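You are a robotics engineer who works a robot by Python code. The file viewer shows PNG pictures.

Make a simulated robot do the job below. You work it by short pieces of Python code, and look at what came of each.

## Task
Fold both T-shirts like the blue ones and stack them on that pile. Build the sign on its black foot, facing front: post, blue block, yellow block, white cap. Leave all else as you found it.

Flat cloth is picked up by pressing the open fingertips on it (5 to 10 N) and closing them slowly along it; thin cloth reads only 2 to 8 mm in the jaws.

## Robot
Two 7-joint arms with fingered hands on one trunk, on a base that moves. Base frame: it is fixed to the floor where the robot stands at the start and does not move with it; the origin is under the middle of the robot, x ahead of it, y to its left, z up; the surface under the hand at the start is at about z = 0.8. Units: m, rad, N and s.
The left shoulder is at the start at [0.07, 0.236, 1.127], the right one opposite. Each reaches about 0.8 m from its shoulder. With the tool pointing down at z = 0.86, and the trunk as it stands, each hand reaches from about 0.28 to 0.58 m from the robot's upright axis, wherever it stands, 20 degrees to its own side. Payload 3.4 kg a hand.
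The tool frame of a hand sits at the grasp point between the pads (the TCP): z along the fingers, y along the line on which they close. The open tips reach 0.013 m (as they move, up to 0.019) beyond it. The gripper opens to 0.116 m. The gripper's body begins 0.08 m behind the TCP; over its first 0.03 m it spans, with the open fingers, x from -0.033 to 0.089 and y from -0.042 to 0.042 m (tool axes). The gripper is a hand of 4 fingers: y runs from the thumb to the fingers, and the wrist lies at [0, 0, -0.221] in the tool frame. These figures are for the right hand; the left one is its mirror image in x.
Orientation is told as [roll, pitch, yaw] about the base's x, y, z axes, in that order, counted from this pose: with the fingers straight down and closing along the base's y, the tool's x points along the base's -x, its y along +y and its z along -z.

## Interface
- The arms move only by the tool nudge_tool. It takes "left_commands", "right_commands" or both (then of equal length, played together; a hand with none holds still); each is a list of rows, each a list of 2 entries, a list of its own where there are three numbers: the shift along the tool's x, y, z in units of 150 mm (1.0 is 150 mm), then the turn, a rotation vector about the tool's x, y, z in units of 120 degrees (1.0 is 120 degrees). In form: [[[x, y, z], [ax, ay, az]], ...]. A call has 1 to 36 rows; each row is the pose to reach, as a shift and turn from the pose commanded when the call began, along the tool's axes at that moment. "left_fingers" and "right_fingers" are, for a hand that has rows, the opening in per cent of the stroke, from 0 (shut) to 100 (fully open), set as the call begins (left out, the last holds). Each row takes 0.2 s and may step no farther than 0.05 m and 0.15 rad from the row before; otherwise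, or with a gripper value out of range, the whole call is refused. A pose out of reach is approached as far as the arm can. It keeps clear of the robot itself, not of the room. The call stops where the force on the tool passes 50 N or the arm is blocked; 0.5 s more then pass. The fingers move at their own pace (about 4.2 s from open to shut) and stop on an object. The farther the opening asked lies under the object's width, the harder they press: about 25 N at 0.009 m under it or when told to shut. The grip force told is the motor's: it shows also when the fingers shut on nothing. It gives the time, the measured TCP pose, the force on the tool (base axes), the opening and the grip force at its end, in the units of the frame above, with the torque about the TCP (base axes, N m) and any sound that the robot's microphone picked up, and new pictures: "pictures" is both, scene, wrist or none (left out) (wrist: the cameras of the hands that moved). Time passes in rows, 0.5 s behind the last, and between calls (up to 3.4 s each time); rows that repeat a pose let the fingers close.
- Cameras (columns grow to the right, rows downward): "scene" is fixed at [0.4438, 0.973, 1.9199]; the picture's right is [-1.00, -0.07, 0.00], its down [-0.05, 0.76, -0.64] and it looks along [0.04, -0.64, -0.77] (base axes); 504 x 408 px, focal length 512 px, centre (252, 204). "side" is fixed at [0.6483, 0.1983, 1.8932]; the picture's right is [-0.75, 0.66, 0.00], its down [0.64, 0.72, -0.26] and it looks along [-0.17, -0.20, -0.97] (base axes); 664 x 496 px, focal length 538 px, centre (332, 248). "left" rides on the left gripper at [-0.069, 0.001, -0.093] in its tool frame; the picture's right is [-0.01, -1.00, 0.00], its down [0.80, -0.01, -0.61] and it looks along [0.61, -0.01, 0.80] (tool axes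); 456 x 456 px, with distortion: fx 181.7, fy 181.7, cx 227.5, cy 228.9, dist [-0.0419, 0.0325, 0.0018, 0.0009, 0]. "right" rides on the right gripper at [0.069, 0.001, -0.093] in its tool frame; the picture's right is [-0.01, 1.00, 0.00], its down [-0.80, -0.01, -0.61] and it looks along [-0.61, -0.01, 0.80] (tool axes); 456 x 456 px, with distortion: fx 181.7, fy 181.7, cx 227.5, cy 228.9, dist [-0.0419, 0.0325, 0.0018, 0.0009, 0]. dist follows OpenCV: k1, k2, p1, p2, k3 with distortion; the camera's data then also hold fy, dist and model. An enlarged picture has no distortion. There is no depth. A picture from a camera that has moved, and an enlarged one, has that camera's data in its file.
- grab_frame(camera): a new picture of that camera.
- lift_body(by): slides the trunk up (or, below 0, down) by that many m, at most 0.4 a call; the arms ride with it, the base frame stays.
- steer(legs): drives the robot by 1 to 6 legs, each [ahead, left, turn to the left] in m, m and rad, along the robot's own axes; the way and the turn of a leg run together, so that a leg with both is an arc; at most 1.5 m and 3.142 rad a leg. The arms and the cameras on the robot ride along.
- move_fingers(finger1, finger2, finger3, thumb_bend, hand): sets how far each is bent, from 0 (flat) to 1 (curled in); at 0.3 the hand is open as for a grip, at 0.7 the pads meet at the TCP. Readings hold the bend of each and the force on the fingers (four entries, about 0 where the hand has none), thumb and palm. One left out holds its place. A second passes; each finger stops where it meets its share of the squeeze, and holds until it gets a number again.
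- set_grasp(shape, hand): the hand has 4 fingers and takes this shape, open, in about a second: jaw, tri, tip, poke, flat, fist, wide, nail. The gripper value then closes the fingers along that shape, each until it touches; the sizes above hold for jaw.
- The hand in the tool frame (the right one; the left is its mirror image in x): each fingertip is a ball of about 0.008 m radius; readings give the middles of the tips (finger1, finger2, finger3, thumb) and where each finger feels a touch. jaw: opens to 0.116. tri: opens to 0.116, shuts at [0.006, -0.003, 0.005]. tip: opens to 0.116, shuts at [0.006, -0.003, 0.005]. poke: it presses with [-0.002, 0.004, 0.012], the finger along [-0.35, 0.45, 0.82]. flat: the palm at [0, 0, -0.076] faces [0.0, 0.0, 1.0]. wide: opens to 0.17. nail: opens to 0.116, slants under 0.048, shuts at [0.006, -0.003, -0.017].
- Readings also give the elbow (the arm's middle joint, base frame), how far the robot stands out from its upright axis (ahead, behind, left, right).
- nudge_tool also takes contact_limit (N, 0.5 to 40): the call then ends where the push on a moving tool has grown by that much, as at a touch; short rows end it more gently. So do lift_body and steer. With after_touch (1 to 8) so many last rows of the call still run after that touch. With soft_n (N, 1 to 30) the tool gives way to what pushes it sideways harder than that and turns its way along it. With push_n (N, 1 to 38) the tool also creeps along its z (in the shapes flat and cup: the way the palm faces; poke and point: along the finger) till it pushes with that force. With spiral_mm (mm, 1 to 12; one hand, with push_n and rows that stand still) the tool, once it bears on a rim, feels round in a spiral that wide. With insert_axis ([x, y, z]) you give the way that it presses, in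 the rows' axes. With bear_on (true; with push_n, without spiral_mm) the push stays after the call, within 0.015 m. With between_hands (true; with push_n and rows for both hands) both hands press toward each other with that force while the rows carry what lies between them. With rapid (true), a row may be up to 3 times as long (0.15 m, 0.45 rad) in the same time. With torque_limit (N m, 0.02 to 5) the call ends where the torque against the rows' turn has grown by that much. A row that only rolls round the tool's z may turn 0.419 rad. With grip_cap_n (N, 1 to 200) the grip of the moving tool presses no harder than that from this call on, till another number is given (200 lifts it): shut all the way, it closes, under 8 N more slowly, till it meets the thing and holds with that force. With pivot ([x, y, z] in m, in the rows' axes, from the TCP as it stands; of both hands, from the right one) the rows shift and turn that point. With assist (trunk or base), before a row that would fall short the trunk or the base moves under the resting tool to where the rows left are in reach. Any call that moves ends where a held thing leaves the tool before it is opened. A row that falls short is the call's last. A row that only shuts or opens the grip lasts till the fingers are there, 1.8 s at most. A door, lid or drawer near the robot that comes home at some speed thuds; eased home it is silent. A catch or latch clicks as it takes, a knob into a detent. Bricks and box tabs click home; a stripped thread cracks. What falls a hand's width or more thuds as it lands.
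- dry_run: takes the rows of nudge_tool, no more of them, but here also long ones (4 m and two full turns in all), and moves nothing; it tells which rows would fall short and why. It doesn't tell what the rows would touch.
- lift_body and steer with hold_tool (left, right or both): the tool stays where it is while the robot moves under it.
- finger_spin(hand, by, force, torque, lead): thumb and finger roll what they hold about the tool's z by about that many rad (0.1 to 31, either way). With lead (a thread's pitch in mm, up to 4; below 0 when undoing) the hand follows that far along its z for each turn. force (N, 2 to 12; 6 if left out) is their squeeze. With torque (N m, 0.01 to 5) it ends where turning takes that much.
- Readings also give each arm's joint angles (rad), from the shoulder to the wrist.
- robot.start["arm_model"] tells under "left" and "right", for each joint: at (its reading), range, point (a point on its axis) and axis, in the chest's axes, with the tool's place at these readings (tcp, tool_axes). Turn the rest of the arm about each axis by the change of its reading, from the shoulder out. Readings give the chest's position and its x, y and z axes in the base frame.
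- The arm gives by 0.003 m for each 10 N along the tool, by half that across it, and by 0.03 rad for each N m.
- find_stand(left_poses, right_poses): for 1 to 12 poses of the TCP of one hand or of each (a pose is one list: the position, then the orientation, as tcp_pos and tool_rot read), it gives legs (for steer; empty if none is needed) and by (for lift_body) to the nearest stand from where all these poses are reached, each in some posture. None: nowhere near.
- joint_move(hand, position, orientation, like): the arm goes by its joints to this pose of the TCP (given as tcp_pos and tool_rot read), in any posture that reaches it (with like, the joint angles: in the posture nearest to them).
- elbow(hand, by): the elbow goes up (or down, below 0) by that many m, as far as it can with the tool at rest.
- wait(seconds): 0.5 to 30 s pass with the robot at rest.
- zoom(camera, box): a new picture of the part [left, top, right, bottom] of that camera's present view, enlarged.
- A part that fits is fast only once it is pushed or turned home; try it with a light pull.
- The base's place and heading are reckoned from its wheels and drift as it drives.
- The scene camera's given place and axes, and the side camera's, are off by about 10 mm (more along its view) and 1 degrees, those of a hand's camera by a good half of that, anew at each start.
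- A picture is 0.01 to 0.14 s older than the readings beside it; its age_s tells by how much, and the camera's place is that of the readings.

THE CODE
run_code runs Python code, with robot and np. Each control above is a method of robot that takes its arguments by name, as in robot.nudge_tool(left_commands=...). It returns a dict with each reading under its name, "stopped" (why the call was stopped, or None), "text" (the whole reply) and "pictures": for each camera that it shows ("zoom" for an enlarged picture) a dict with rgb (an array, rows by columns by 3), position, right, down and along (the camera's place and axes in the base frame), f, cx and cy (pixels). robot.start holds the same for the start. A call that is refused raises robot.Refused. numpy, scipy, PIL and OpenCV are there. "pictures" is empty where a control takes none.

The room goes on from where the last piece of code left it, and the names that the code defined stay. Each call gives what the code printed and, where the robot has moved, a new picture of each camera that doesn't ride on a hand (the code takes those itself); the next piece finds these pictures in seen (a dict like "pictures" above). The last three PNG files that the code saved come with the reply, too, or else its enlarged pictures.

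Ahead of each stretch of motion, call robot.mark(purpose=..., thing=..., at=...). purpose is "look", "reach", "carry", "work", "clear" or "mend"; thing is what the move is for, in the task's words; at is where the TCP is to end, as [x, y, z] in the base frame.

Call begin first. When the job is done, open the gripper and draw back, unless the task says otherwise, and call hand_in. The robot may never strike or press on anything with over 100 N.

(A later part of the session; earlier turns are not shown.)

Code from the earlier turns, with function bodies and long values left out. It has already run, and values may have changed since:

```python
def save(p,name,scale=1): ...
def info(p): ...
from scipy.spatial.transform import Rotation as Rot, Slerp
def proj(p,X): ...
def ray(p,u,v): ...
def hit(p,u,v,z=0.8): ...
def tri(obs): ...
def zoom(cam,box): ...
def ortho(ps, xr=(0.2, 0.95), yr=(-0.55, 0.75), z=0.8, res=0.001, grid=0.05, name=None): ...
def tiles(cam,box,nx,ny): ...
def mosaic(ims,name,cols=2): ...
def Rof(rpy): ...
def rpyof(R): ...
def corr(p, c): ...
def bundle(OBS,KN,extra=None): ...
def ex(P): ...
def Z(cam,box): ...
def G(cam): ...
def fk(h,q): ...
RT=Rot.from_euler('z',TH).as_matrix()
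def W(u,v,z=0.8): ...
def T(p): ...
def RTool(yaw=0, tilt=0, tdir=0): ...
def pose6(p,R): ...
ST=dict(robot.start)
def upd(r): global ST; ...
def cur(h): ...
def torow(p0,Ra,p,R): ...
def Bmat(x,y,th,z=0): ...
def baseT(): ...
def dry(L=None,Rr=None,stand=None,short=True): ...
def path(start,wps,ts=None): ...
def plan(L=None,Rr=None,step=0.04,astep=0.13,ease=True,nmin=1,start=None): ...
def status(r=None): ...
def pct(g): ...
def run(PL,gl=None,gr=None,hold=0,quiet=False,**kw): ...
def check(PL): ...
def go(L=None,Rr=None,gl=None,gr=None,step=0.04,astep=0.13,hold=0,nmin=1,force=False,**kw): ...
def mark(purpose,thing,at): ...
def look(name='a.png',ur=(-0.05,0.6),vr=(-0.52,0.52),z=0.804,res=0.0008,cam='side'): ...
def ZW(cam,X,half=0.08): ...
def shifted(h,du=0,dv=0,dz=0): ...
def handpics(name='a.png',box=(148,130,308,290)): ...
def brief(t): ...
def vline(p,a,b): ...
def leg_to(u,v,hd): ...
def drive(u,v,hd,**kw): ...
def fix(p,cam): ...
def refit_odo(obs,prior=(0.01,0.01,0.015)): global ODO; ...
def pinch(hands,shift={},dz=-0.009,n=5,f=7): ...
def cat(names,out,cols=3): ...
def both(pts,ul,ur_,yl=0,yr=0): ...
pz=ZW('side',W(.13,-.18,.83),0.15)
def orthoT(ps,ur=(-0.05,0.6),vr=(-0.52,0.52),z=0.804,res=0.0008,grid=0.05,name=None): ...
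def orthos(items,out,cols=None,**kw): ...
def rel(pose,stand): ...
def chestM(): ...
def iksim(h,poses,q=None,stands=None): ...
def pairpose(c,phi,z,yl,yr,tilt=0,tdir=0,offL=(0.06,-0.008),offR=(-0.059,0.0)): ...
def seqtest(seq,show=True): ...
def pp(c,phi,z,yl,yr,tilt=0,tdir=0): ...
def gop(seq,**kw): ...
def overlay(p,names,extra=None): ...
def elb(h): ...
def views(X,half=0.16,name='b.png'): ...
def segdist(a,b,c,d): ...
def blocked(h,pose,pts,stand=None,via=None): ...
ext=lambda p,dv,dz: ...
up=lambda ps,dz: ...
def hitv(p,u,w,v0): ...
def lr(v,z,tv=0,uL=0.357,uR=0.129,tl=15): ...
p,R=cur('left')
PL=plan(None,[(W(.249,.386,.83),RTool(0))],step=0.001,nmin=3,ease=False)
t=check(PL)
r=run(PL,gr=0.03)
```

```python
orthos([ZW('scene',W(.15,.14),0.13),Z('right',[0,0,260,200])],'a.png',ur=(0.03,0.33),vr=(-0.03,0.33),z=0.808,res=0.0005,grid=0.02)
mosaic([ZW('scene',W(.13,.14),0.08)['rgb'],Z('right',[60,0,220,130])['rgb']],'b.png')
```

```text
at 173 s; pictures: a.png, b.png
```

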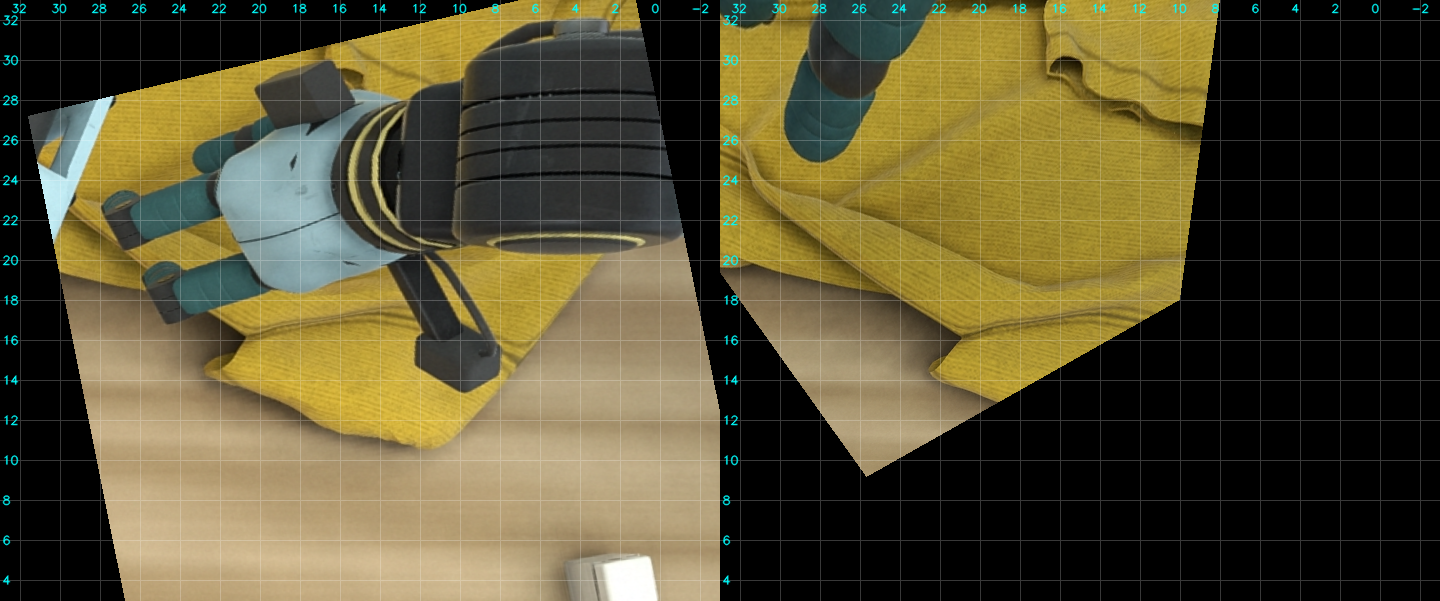

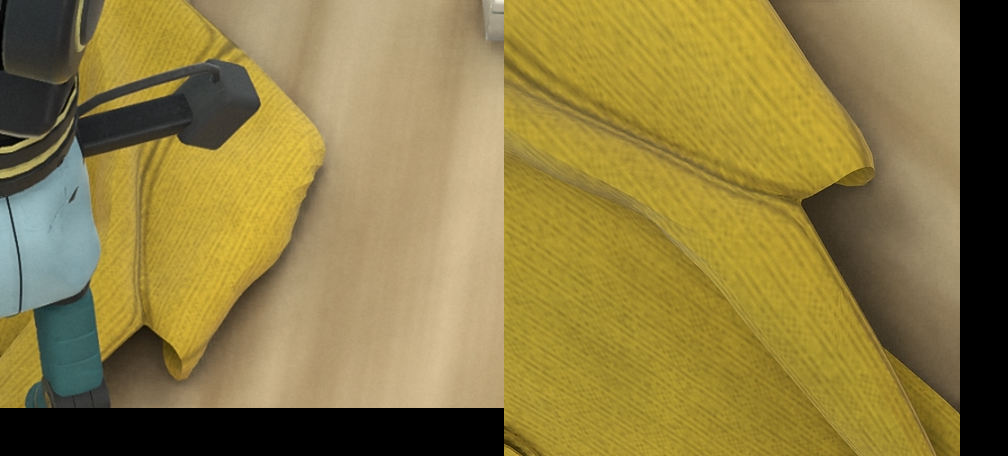

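```python
mark('reach','yellow T-shirt: near sleeve',W(.128,.147,.816))
r=go(None,[(W(.145,.18,.885),RTool(68)),(W(.128,.147,.834),RTool(78))],gr=0.029)
mosaic([G('right')['rgb'],Z('right',[148,130,308,290])['rgb']],'a.png')
```

```text
left T [0.3529 0.4476 0.9056] z-ax [ 0.07 -0.   -1.  ] y-ax [-0.  1. -0.] F [-0.4 -0.3 -0.1] gap 0.0304 grip 0.0 q [1.53, 0.32, -1.86, 1.0, -1.48, 1.24, -1.04]
right T [0.1291 0.1471 0.834 ] z-ax [ 0.  0. -1.] y-ax [-0.98  0.21  0.  ] F [ 0.1 -0.1  0.1] gap 0.0294 grip 0.1 q [1.62, 0.66, -2.22, 2.13, 1.25, -1.04, -1.23]
   right joints allow a turn about the tool's z of : [4.363, -1.745]
t 176.4 base (array([-0.2228,  0.225 ]), np.float64(8.7), 1.2246)
at 176 s; pictures: scene, side, a.png
```

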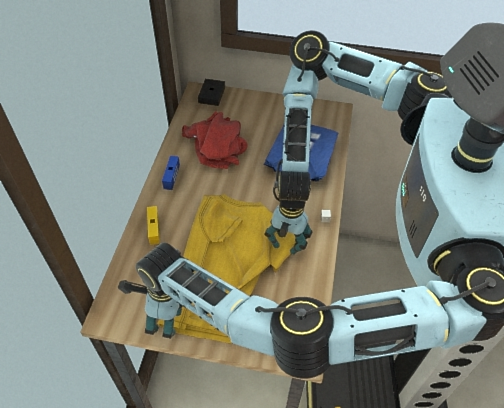

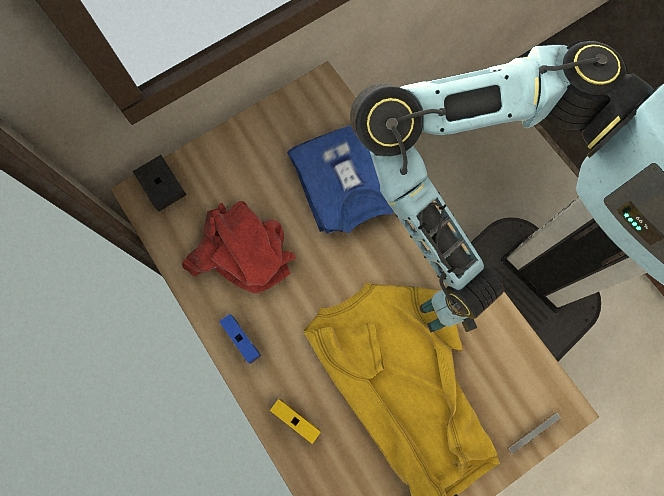

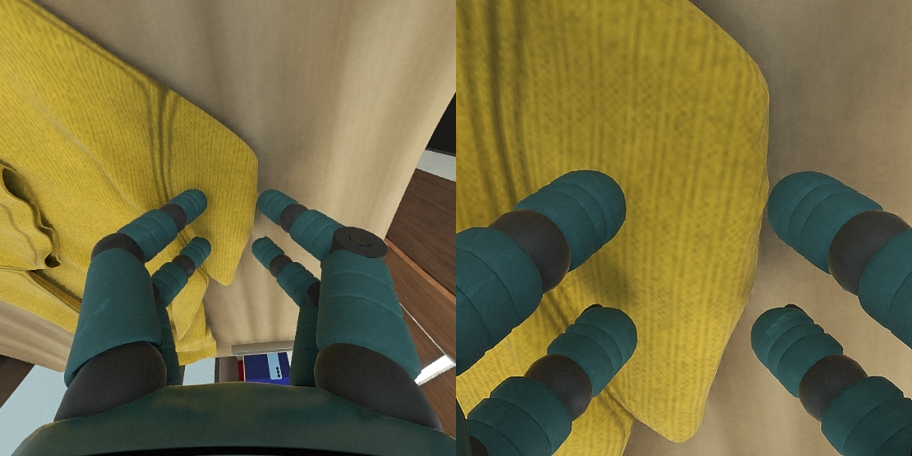

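```python
mark('work','yellow T-shirt: fold the near sleeve in',W(.275,.118,.835))
PL={'right':[shifted('right',0.002,-0.002,-0.010),shifted('right',0.003,-0.003,-0.015)]}
run(PL,hold=2,push_n=7,quiet=True)
PL={'right':[shifted('right',0.0108*k/5,-0.002*k/5) for k in range(1,6)]}
r=run(PL,gr=0,hold=2,push_n=7)
im=[Z('right',[148,130,308,290])['rgb']]
r=go(None,[(W(.15,.135,.85),RTool(80)),(W(.195,.123,.878),RTool(85,4,180)),(W(.25,.117,.865),RTool(90,8,180)),(W(.277,.116,.838),RTool(92,10,180))],step=0.02)
im+=[G('right')['rgb']]; mosaic(im,'b.png')
orthos([ZW('side',W(.28,.2),0.24),ZW('scene',W(.28,.2),0.2)],'a.png',ur=(0.1,0.42),vr=(-0.05,0.47),z=0.808,res=0.0007,grid=0.02)
```

```text
left T [0.3527 0.4475 0.9051] z-ax [ 0.07 -0.   -1.  ] y-ax [-0.  1. -0.] F [-0.4 -0.3 -0.5] gap 0.0304 grip 0.1 q [1.53, 0.32, -1.86, 1.0, -1.48, 1.24, -1.04]
right T [0.1434 0.1429 0.816 ] z-ax [ 0.  0. -1.] y-ax [-0.98  0.21 -0.  ] F [ 0.7 -0.9  7.9] gap 0.0 grip 25.0 q [1.58, 0.65, -2.22, 2.05, 1.23, -1.0, -1.28]
   right joints allow a turn about the tool's z of : [4.538, -1.745]
t 180.0 base (array([-0.2228,  0.225 ]), np.float64(8.7), 1.2246)
left T [0.3529 0.4475 0.9052] z-ax [ 0.07 -0.   -1.  ] y-ax [-0.  1. -0.] F [-0.3 -0.1 -0.3] gap 0.0304 grip 0.1 q [1.53, 0.32, -1.86, 1.01, -1.48, 1.24, -1.04]
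right T [0.2765 0.1167 0.8348] z-ax [-0.18 -0.   -0.98] y-ax [-0.98 -0.04  0.18] F [-0.6 -0.3  0.4] gap 0.0 grip 25.1 q [1.52, 0.57, -2.05, 1.4, 1.78, -1.17, -2.28]
   right joints allow a turn about the tool's z of : [5.411, -0.698]
t 182.9 base (array([-0.2228,  0.225 ]), np.float64(8.7), 1.2247)
at 183 s; pictures: scene, side, b.png, a.png
```

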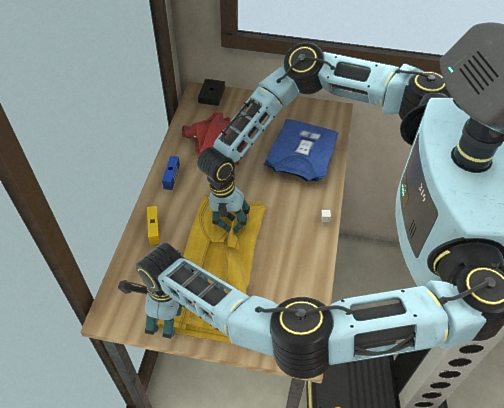

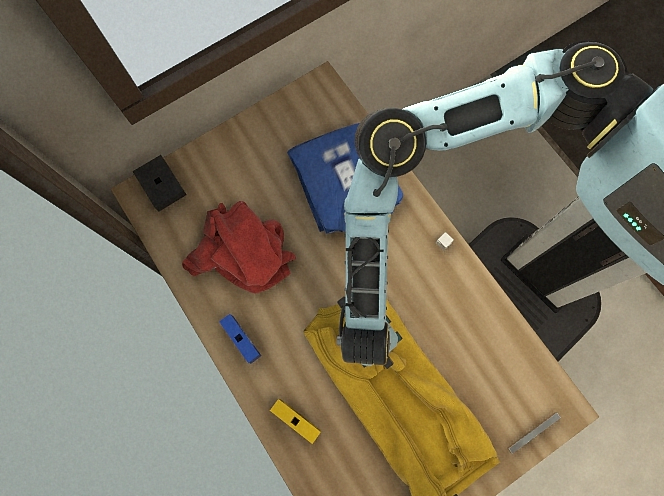

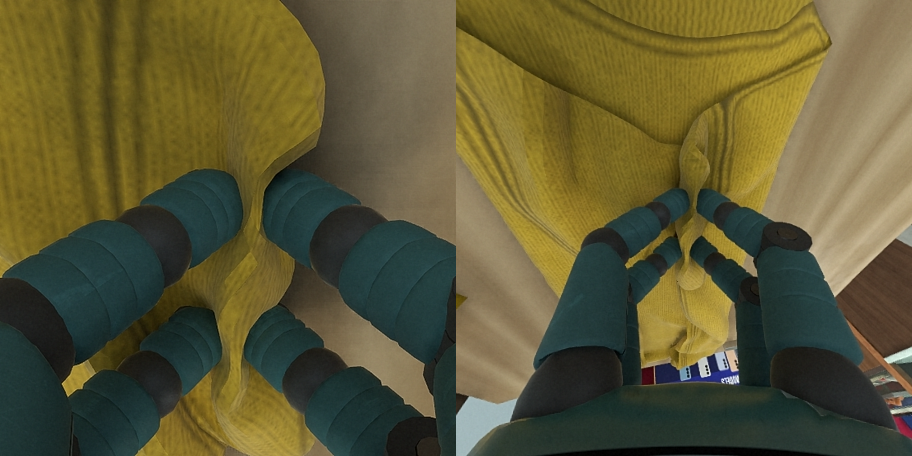

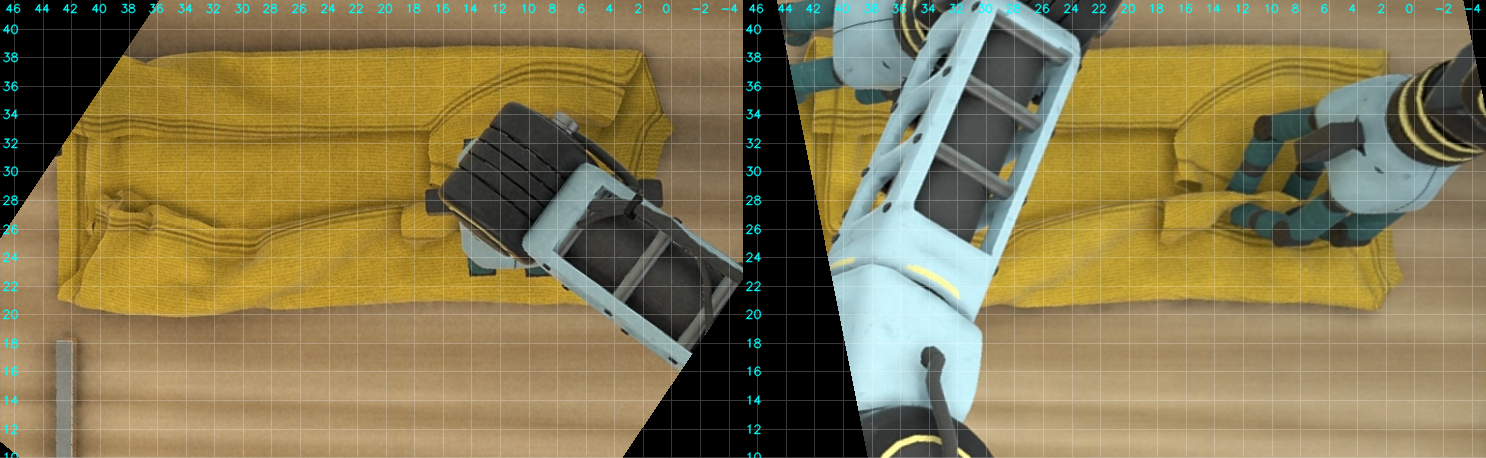

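```python
mark('clear','yellow T-shirt',W(.30,.11,.89))
a_=(W(.288,.116,.836),RTool(92,7,180))
PL=plan(None,[a_],step=0.003,ease=False); PL['right']+=plan(None,[(W(.307,.116,.84),RTool(92,2,180)),(W(.30,.11,.89),RTool(85))],step=0.015,start={'right':a_})['right']
t=check(PL); assert 'every' in t
r=run(PL,gr=0.03)
pz2=ZW('side',W(.13,-.18,.83),0.15); pc2=ZW('scene',W(.13,-.2,.83),0.13)
orthos([pz,pz2,pc2],'a.png',ur=(0.0,0.28),vr=(-0.35,-0.02),z=0.832,res=0.0006,grid=0.02)
```

```text
left T [0.3528 0.4473 0.9052] z-ax [ 0.07 -0.   -1.  ] y-ax [-0.  1. -0.] F [-0.2 -0.1 -0.4] gap 0.0304 grip 0.1 q [1.53, 0.32, -1.86, 1.0, -1.48, 1.23, -1.04]
right T [0.3001 0.1092 0.8901] z-ax [-0.  0. -1.] y-ax [-1.    0.09  0.  ] F [ 0.5 -0.3 -0.5] gap 0.0307 grip 0.0 q [1.7, 0.67, -2.1, 1.6, 1.67, -1.12, -2.03]
   right joints allow a turn about the tool's z of : [5.061, -0.873]
t 185.5 base (array([-0.2228,  0.225 ]), np.float64(8.7), 1.2258)
at 185 s; pictures: scene, side, a.png
```

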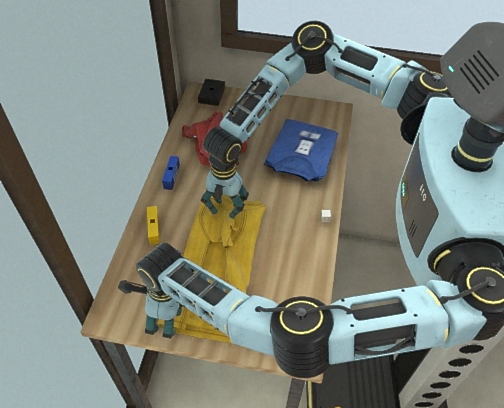

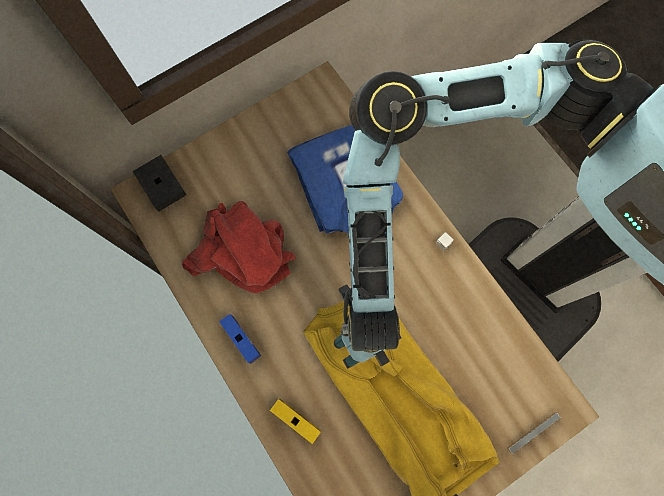

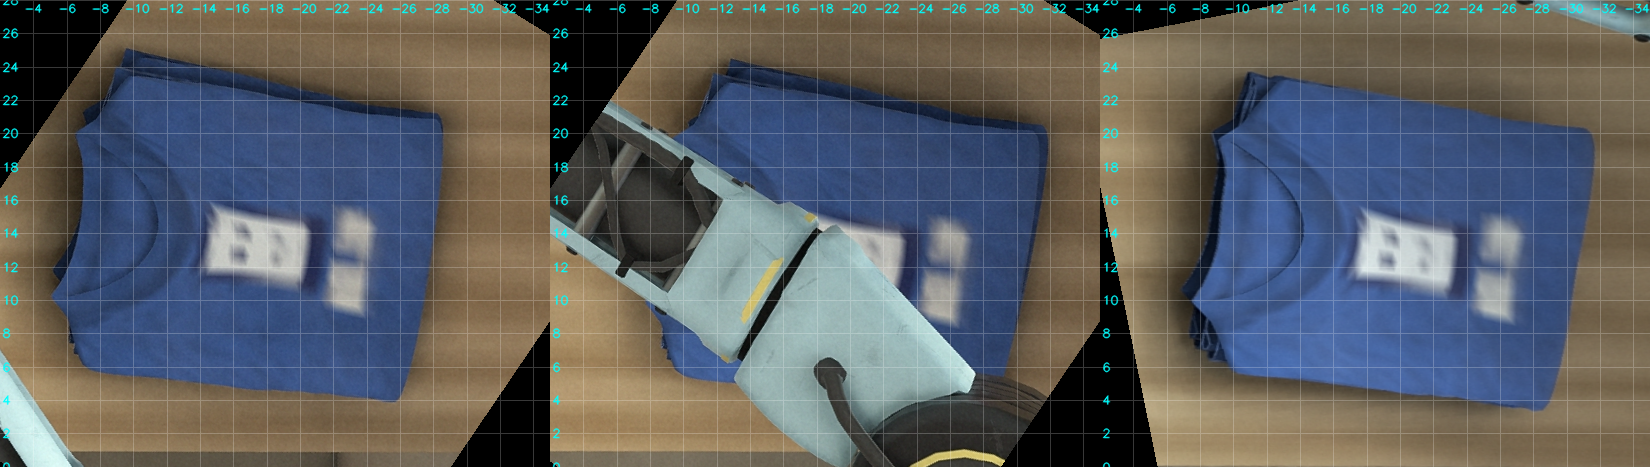

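```python
ax=np.array([0.15,0.989]); e0=np.array([0.117,-0.303])
pa=e0-ax*(0.027+0.014); Rp=RTool(-98.5)
W1=[(W(.2,-.15,.93),RTool(-10)),(W(pa[0]+.005,pa[1]+.01,.89),RTool(-90)),(W(*pa,.86),Rp),(W(*pa,.82),Rp)]
W2=[(W(*(pa+ax*0.041),.82),Rp)]
print(dry(None,W1+W2)); print([np.round(x[1],2) for x in iksim('right',W1+W2)],[round(x[3],2) for x in iksim('right',W1+W2)])
mark('mend','blue pile: push it back where it lay',W2[0][0])
r=go(None,W1,gr=0.05,astep=0.145)
mosaic([G('right')['rgb'],ZW('side',W(.12,-.28,.83),0.12)['rgb']],'a.png')
```

```text
right hand would fall short: row 3 (row 3: joint 7 at its end (1 is at the shoulder); short by 0.017 m and 3.264 rad; another posture of the arm reaches the last pose; with assist the robot looks for a place from which the rows are in reach)
[array([-0.07, -0.27,  1.21]), array([-0.18, -0.26,  1.16]), array([-0.17, -0.26,  1.16]), array([-0.16, -0.26,  1.16]), array([-0.16, -0.26,  1.16])] [np.float64(0.35), np.float64(0.42), np.float64(0.33), np.float64(0.16), np.float64(0.15)]
NOT RUN: right hand would fall short: row 23 (row 23: joint 7 at its end (1 is at the shoulder); short by 0.015 m and 3.281 rad; another posture of the arm reaches the last pose; with assist the robot looks for a place from which the rows are in reach)
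Traceback (most recent call last):
  File "code74", line 8, in <module>
    r=go(None,W1,gr=0.05,astep=0.145)
  File "code12", line 62, in go
    if 'every row is in reach' not in t and not force: print('NOT RUN:',t); raise RuntimeError('reach')
                                                                            ^^^^^^^^^^^^^^^^^^^^^^^^^^^
RuntimeError: reach
at 185 s; pictures: scene, side
```

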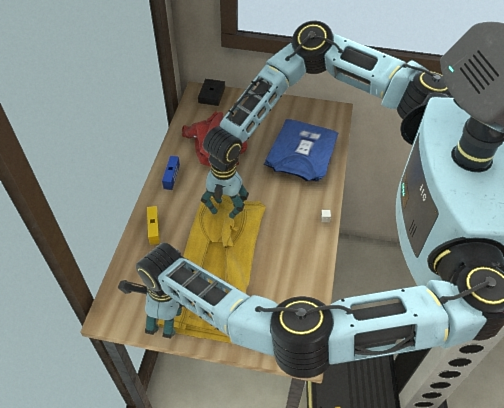

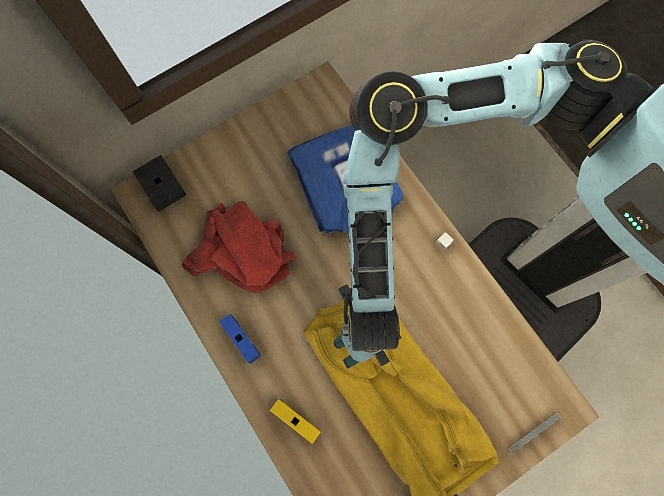

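```python
def rowsof(p0,Ra,poses):
    rows=[];prev=np.zeros(3)
    for p,R in poses:
        rv=Rot.from_matrix(Ra.T@R).as_rotvec(); a=np.linalg.norm(rv)
        if a>1e-6:
            alt=rv*(1-2*np.pi/a)
            if np.linalg.norm(alt-prev)<np.linalg.norm(rv-prev): rv=alt
        prev=rv; rows.append([[float(x) for x in Ra.T@(p-p0)/0.15],[float(x) for x in rv/np.radians(120)]])
    return rows
def dry(L=None,Rr=None,stand=None):
    kw={}
    for h,ps in (('left',L),('right',Rr)):
        if ps: kw[h+'_commands']=rowsof(*cur(h),[rel(p,stand) for p in ps])
    try: t=robot.dry_run(**kw)['text']
    except robot.Refused as e: return 'REFUSED '+str(e)
    return '\n'.join(x for x in t.split('\n') if 'fingertips' not in x)
def run(PL,gl=None,gr=None,hold=0,quiet=False,**kw):
    PL={h:list(PL[h])+[PL[h][-1]]*hold for h in PL}
    N=len(next(iter(PL.values()))); k=0; r=None; nch=int(np.ceil(N/36)); sz=int(np.ceil(N/nch))
    base={h:cur(h) for h in PL}
    while k<N:
        a=dict(kw)
        for h in PL: a[h+'_commands']=rowsof(*base[h],PL[h][k:k+sz])
        if k==0:
            if gl is not None: a['left_fingers']=pct(gl)
            if gr is not None: a['right_fingers']=pct(gr)
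        r=upd(robot.nudge_tool(**a)); base={h:PL[h][min(k+sz,N)-1] for h in PL}; k+=sz
        if r.get('stopped'): break
    if not quiet or r.get('stopped'): status(r)
    return r
print(dry(None,W1+W2))
r=go(None,W1,gr=0.05,astep=0.14)
mosaic([G('right')['rgb'],ZW('side',W(.12,-.28,.83),0.12)['rgb']],'a.png')
```

```text
every row is in reach
left T [0.3526 0.4467 0.9053] z-ax [ 0.07 -0.   -1.  ] y-ax [-0.  1. -0.] F [-0.3  0.3 -0.5] gap 0.0304 grip 0.0 q [1.52, 0.32, -1.86, 1.0, -1.48, 1.23, -1.05]
right T [ 0.1098 -0.3429  0.8208] z-ax [-0. -0. -1.] y-ax [ 0.99 -0.15  0.  ] F [-0.  -0.7  0.4] gap 0.0498 grip 0.2 q [1.99, 2.0, -2.37, 1.57, 1.38, -1.17, -0.02]
   right joints allow a turn about the tool's z of : [3.316, -2.967]
t 191.9 base (array([-0.2228,  0.225 ]), np.float64(8.7), 1.2258)
at 192 s; pictures: scene, side, a.png
```

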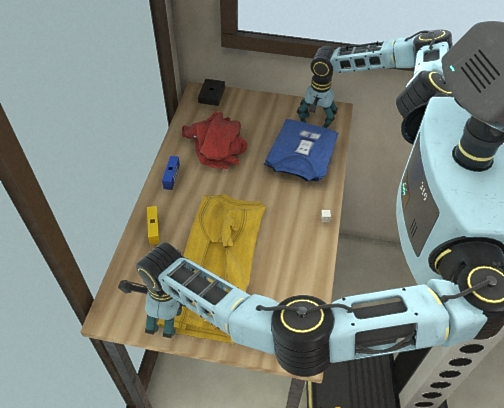

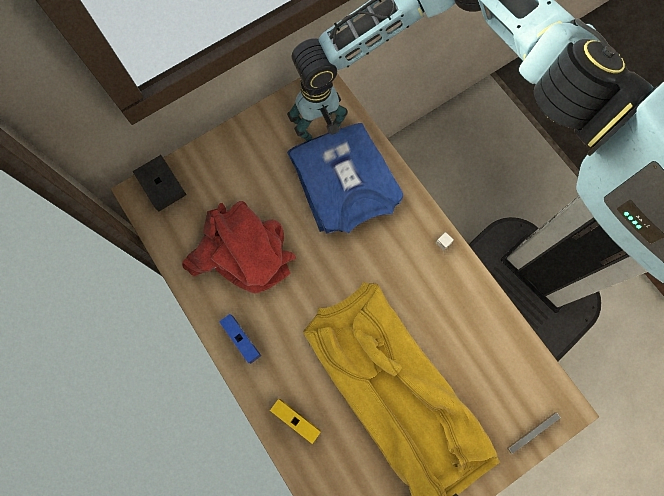

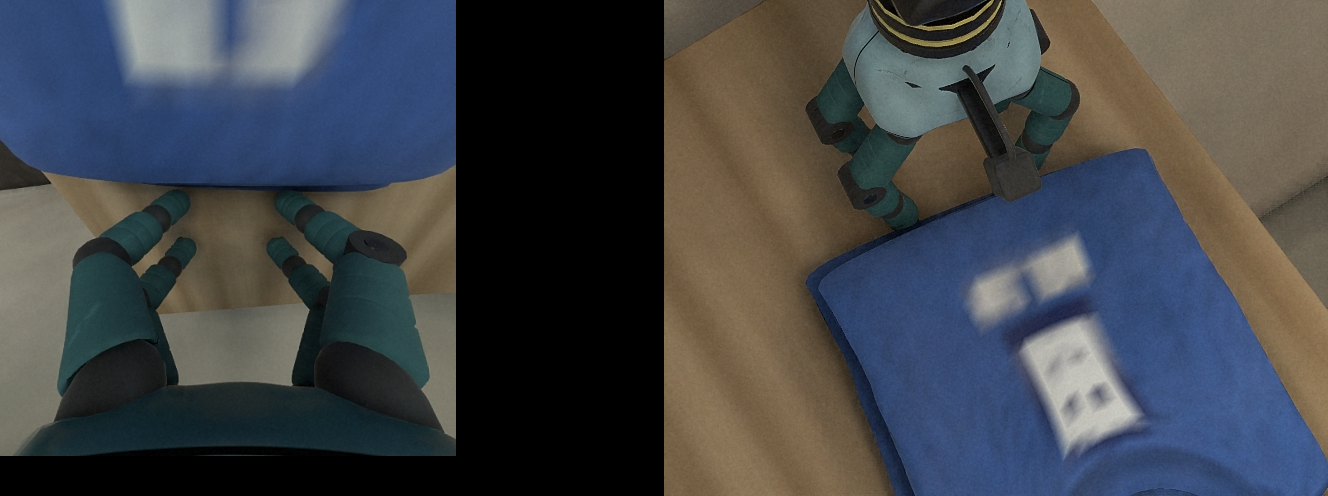

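```python
r=go(None,[shifted('right',*(ax*0.035))],step=0.007,contact_limit=8)
pz2=ZW('side',W(.13,-.18,.83),0.15); pc2=ZW('scene',W(.13,-.2,.83),0.13)
orthos([pz,pz2,pc2],'a.png',ur=(0.0,0.28),vr=(-0.35,-0.02),z=0.832,res=0.0006,grid=0.02)
```

```text
left T [0.3526 0.4467 0.9053] z-ax [ 0.07 -0.   -1.  ] y-ax [-0.  1. -0.] F [-0.2  0.1 -0.1] gap 0.0304 grip 0.0 q [1.52, 0.32, -1.86, 1.0, -1.48, 1.23, -1.05]
right T [ 0.1153 -0.3079  0.8212] z-ax [-0. -0. -1.] y-ax [ 0.99 -0.15  0.  ] F [-0.3 -0.8  0.3] gap 0.0498 grip 0.1 q [1.83, 1.95, -2.3, 1.69, 1.39, -1.1, 0.12]
   right joints allow a turn about the tool's z of : [2.967, -3.142]
t 194.1 base (array([-0.2228,  0.225 ]), np.float64(8.7), 1.2258)
at 194 s; pictures: scene, side, a.png
```

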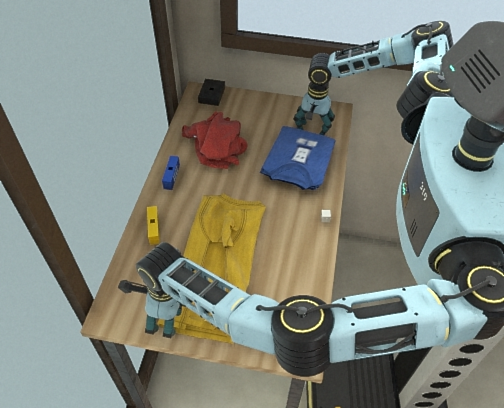

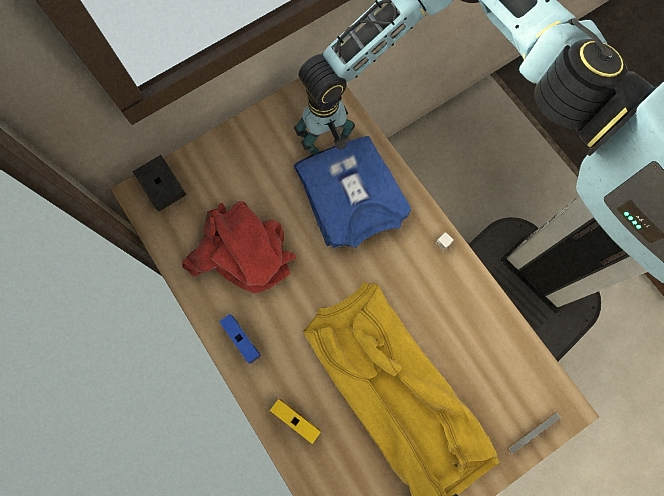

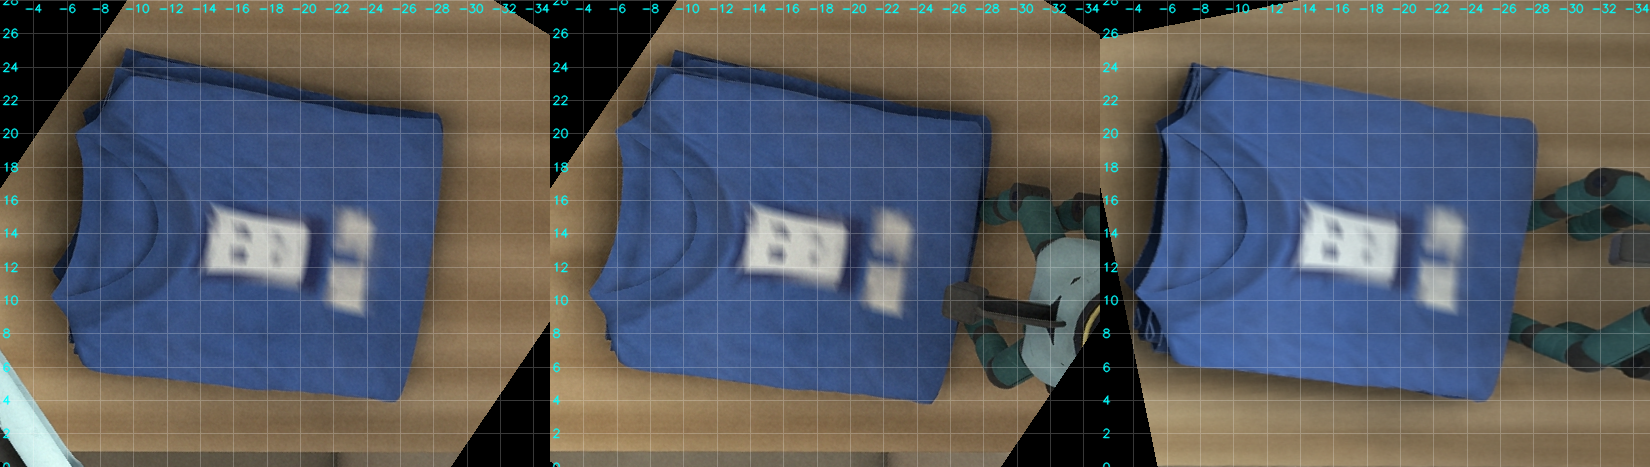

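```python
orthos([Z('left',[200,110,400,310]),ZW('side',W(.28,.38),0.12)],'a.png',ur=(0.17,0.43),vr=(0.32,0.47),z=0.806,res=0.0004,grid=0.02)
orthos([ZW('side',W(.29,.06),0.13),ZW('scene',W(.29,.06),0.12)],'b.png',ur=(0.17,0.43),vr=(-0.04,0.2),z=0.807,res=0.0004,grid=0.02)
for sd_ in [(-0.2228,0.225,8.7,1.1),(-0.19,0.225,9,1.11),(-0.19,0.225,9,1.16),(-0.18,0.22,9,1.17)]:
    print(sd_,brief(dry([(W(.358,.43,.9),RTool(0)),(W(.358,.412,.812),RTool(0,3,-90)),(W(.358,.3,.92),RTool(0))],[(W(.2,.1,.95),RTool(-30)),(W(.235,.412,.812),RTool(0,3,-90)),(W(.235,.3,.92),RTool(0))],sd_)))
```

```text
(-0.2228, 0.225, 8.7, 1.1) left hand would fall short: row 3 (row 3: the arm would meet the other arm; short by 0.154 m and 0.052 rad | right hand would fall short: row 2, 3 (row 2: the arm would meet the other arm; short by 0.017 m and 0.017 rad
(-0.19, 0.225, 9, 1.11) every row is in reach
(-0.19, 0.225, 9, 1.16) every row is in reach
(-0.18, 0.22, 9, 1.17) every row is in reach
at 194 s; pictures: scene, side, a.png, b.png
```

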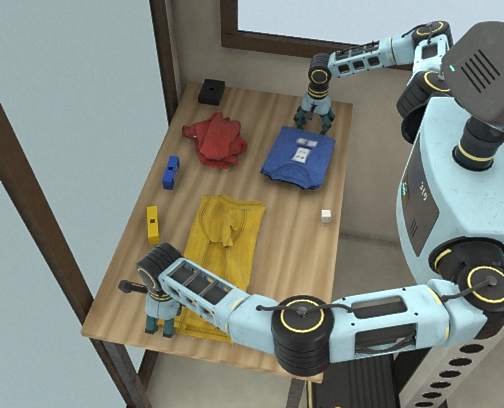

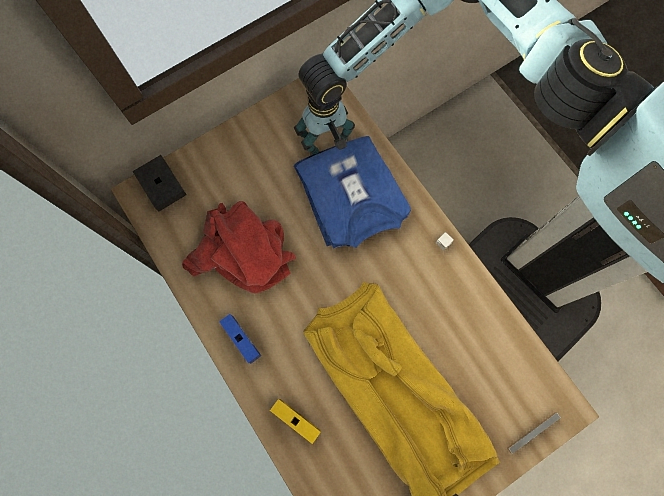

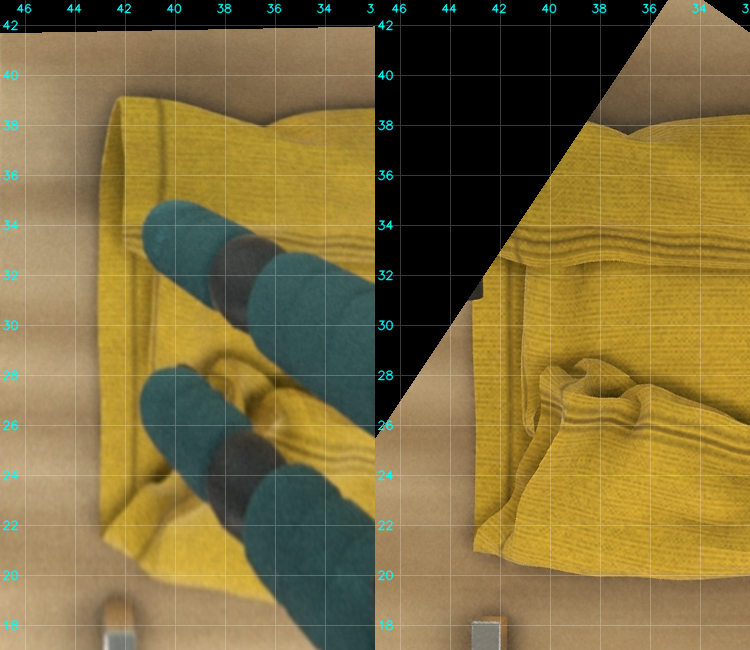

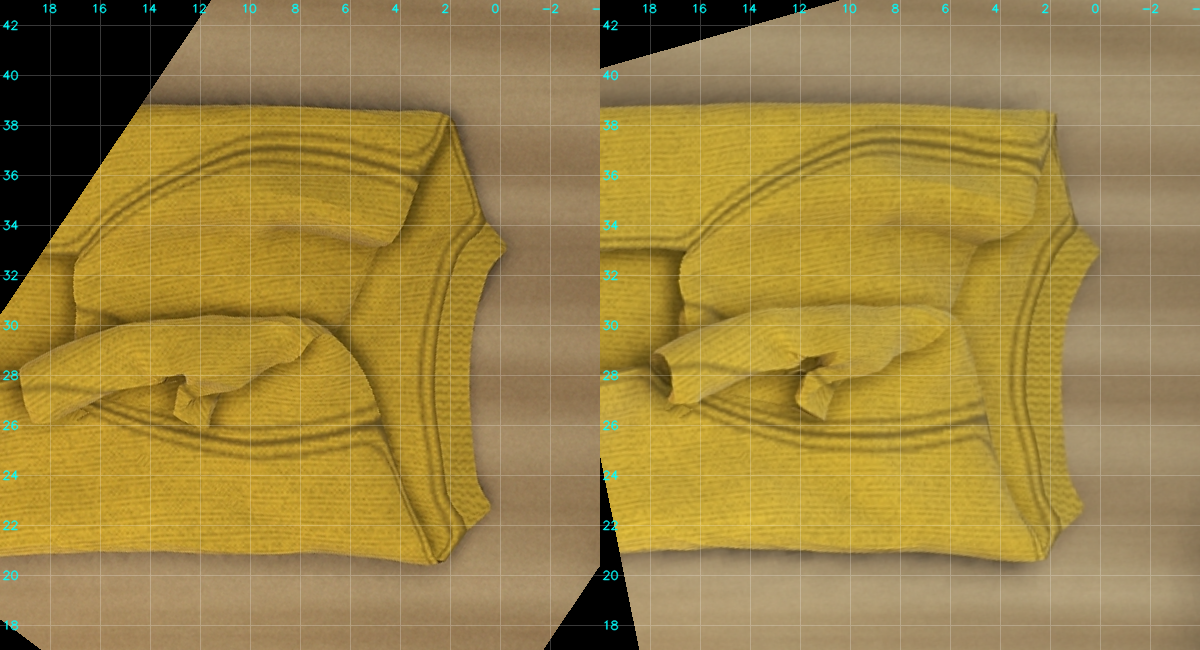

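```python
mark('reach','yellow T-shirt: hem corners',W(.235,.412,.816))
p,R=cur('right')
r=go(None,[(p+RT@[-.002,-.012,.01],R),(p+RT@[0,-.005,.075],R),(W(.17,-.05,.94),RTool(-55)),(W(.195,.30,.92),RTool(0))],step=0.045,astep=0.14,quiet=True)
upd(robot.steer(legs=[[0.034,-0.003,0.0]])); upd(robot.lift_body(by=-0.055))
r=go([(W(.362,.418,.848),RTool(0,3,-90)),(W(.36,.412,.833),RTool(0,3,-90))],[(W(.234,.40,.85),RTool(0,3,-90)),(W(.235,.412,.833),RTool(0,3,-90))],gl=0.037,gr=0.037,step=0.03)
handpics()
```

```text
left T [0.3599 0.4121 0.8326] z-ax [-0.   -0.05 -1.  ] y-ax [-0.    1.   -0.05] F [-0.5  0.2  0.4] gap 0.0361 grip 0.1 q [1.49, 0.3, -1.85, 1.05, -1.44, 1.24, -0.98]
right T [0.2348 0.4105 0.8323] z-ax [ 0.   -0.05 -1.  ] y-ax [-0.    1.   -0.05] F [-0.1 -0.1  0.3] gap 0.0374 grip 0.0 q [1.47, -0.26, -1.87, 0.99, 1.62, -1.34, -0.17]
   left joints allow a turn about the tool's z of : [1.92, -4.014]
   right joints allow a turn about the tool's z of : [3.142, -2.793]
t 203.9 base (array([-0.1899,  0.2273]), np.float64(8.82), 1.1725)
at 204 s; pictures: scene, side, a.png
```

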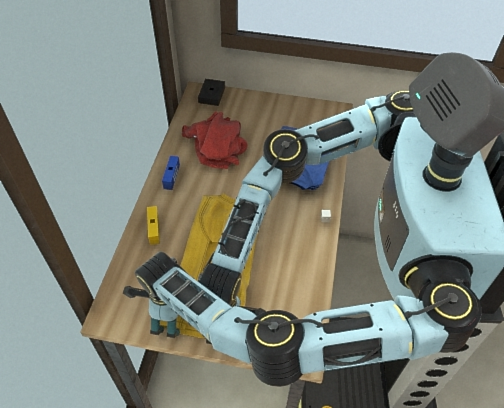

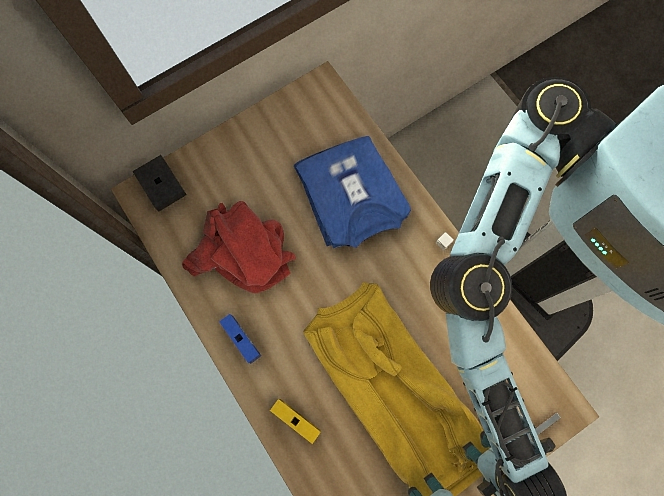

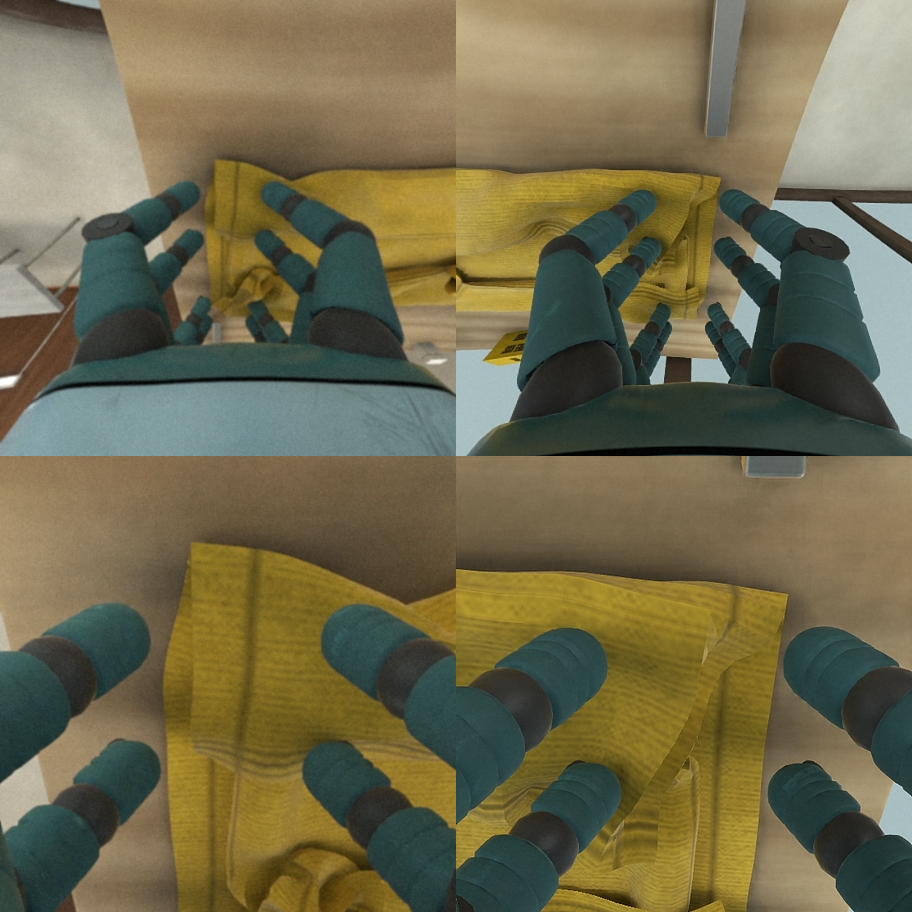

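```python
def pinch2(inward,dz=-0.015,n=7,f=8,shift=0.013,tilt=4):
    hands=list(inward)
    PL={h:[shifted(h,dz=dz*0.7),shifted(h,dz=dz)] for h in hands}
    r=run(PL,hold=2,push_n=f,quiet=True); print('pressed',[(np.round(T(cur(h)[0]),4),ST[h+'_wrist_force'][2]) for h in hands])
    PL={}
    for h in hands:
        p,R=cur(h); d=RT@np.r_[inward[h],0]; axx=np.cross([0,0,-1.],d)
        PL[h]=[(p+d*shift*k/n,Rot.from_rotvec(axx*np.radians(tilt)*k/n).as_matrix()@R) for k in range(1,n+1)]
    return run(PL,gl=0 if 'left' in hands else None,gr=0 if 'right' in hands else None,hold=2,push_n=f)
mark('work','yellow T-shirt: pinch the hem',W(.36,.40,.816))
r=pinch2({'left':(0,-1.),'right':(0,-1.)})
handpics()
```

```text
pressed [(array([0.3601, 0.4119, 0.8139]), 12.0), (array([0.2349, 0.4105, 0.8148]), 11.2)]
left T [0.36   0.3987 0.815 ] z-ax [ 0.   -0.12 -0.99] y-ax [-0.    0.99 -0.12] F [-1.   0.1  7.7] gap 0.0 grip 25.1 q [1.43, 0.28, -1.82, 1.01, -1.42, 1.19, -1.02]
right T [0.2351 0.3973 0.8143] z-ax [-0.   -0.12 -0.99] y-ax [-0.    0.99 -0.12] F [-0.7  1.3  5.7] gap 0.0034 grip 25.3 q [1.42, -0.29, -1.9, 0.92, 1.61, -1.38, -0.2]
   left joints allow a turn about the tool's z of : [1.92, -4.014]
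   right joints allow a turn about the tool's z of : [3.142, -2.793]
t 208.0 base (array([-0.1899,  0.2273]), np.float64(8.82), 1.1725)
at 208 s; pictures: scene, side, a.png
```

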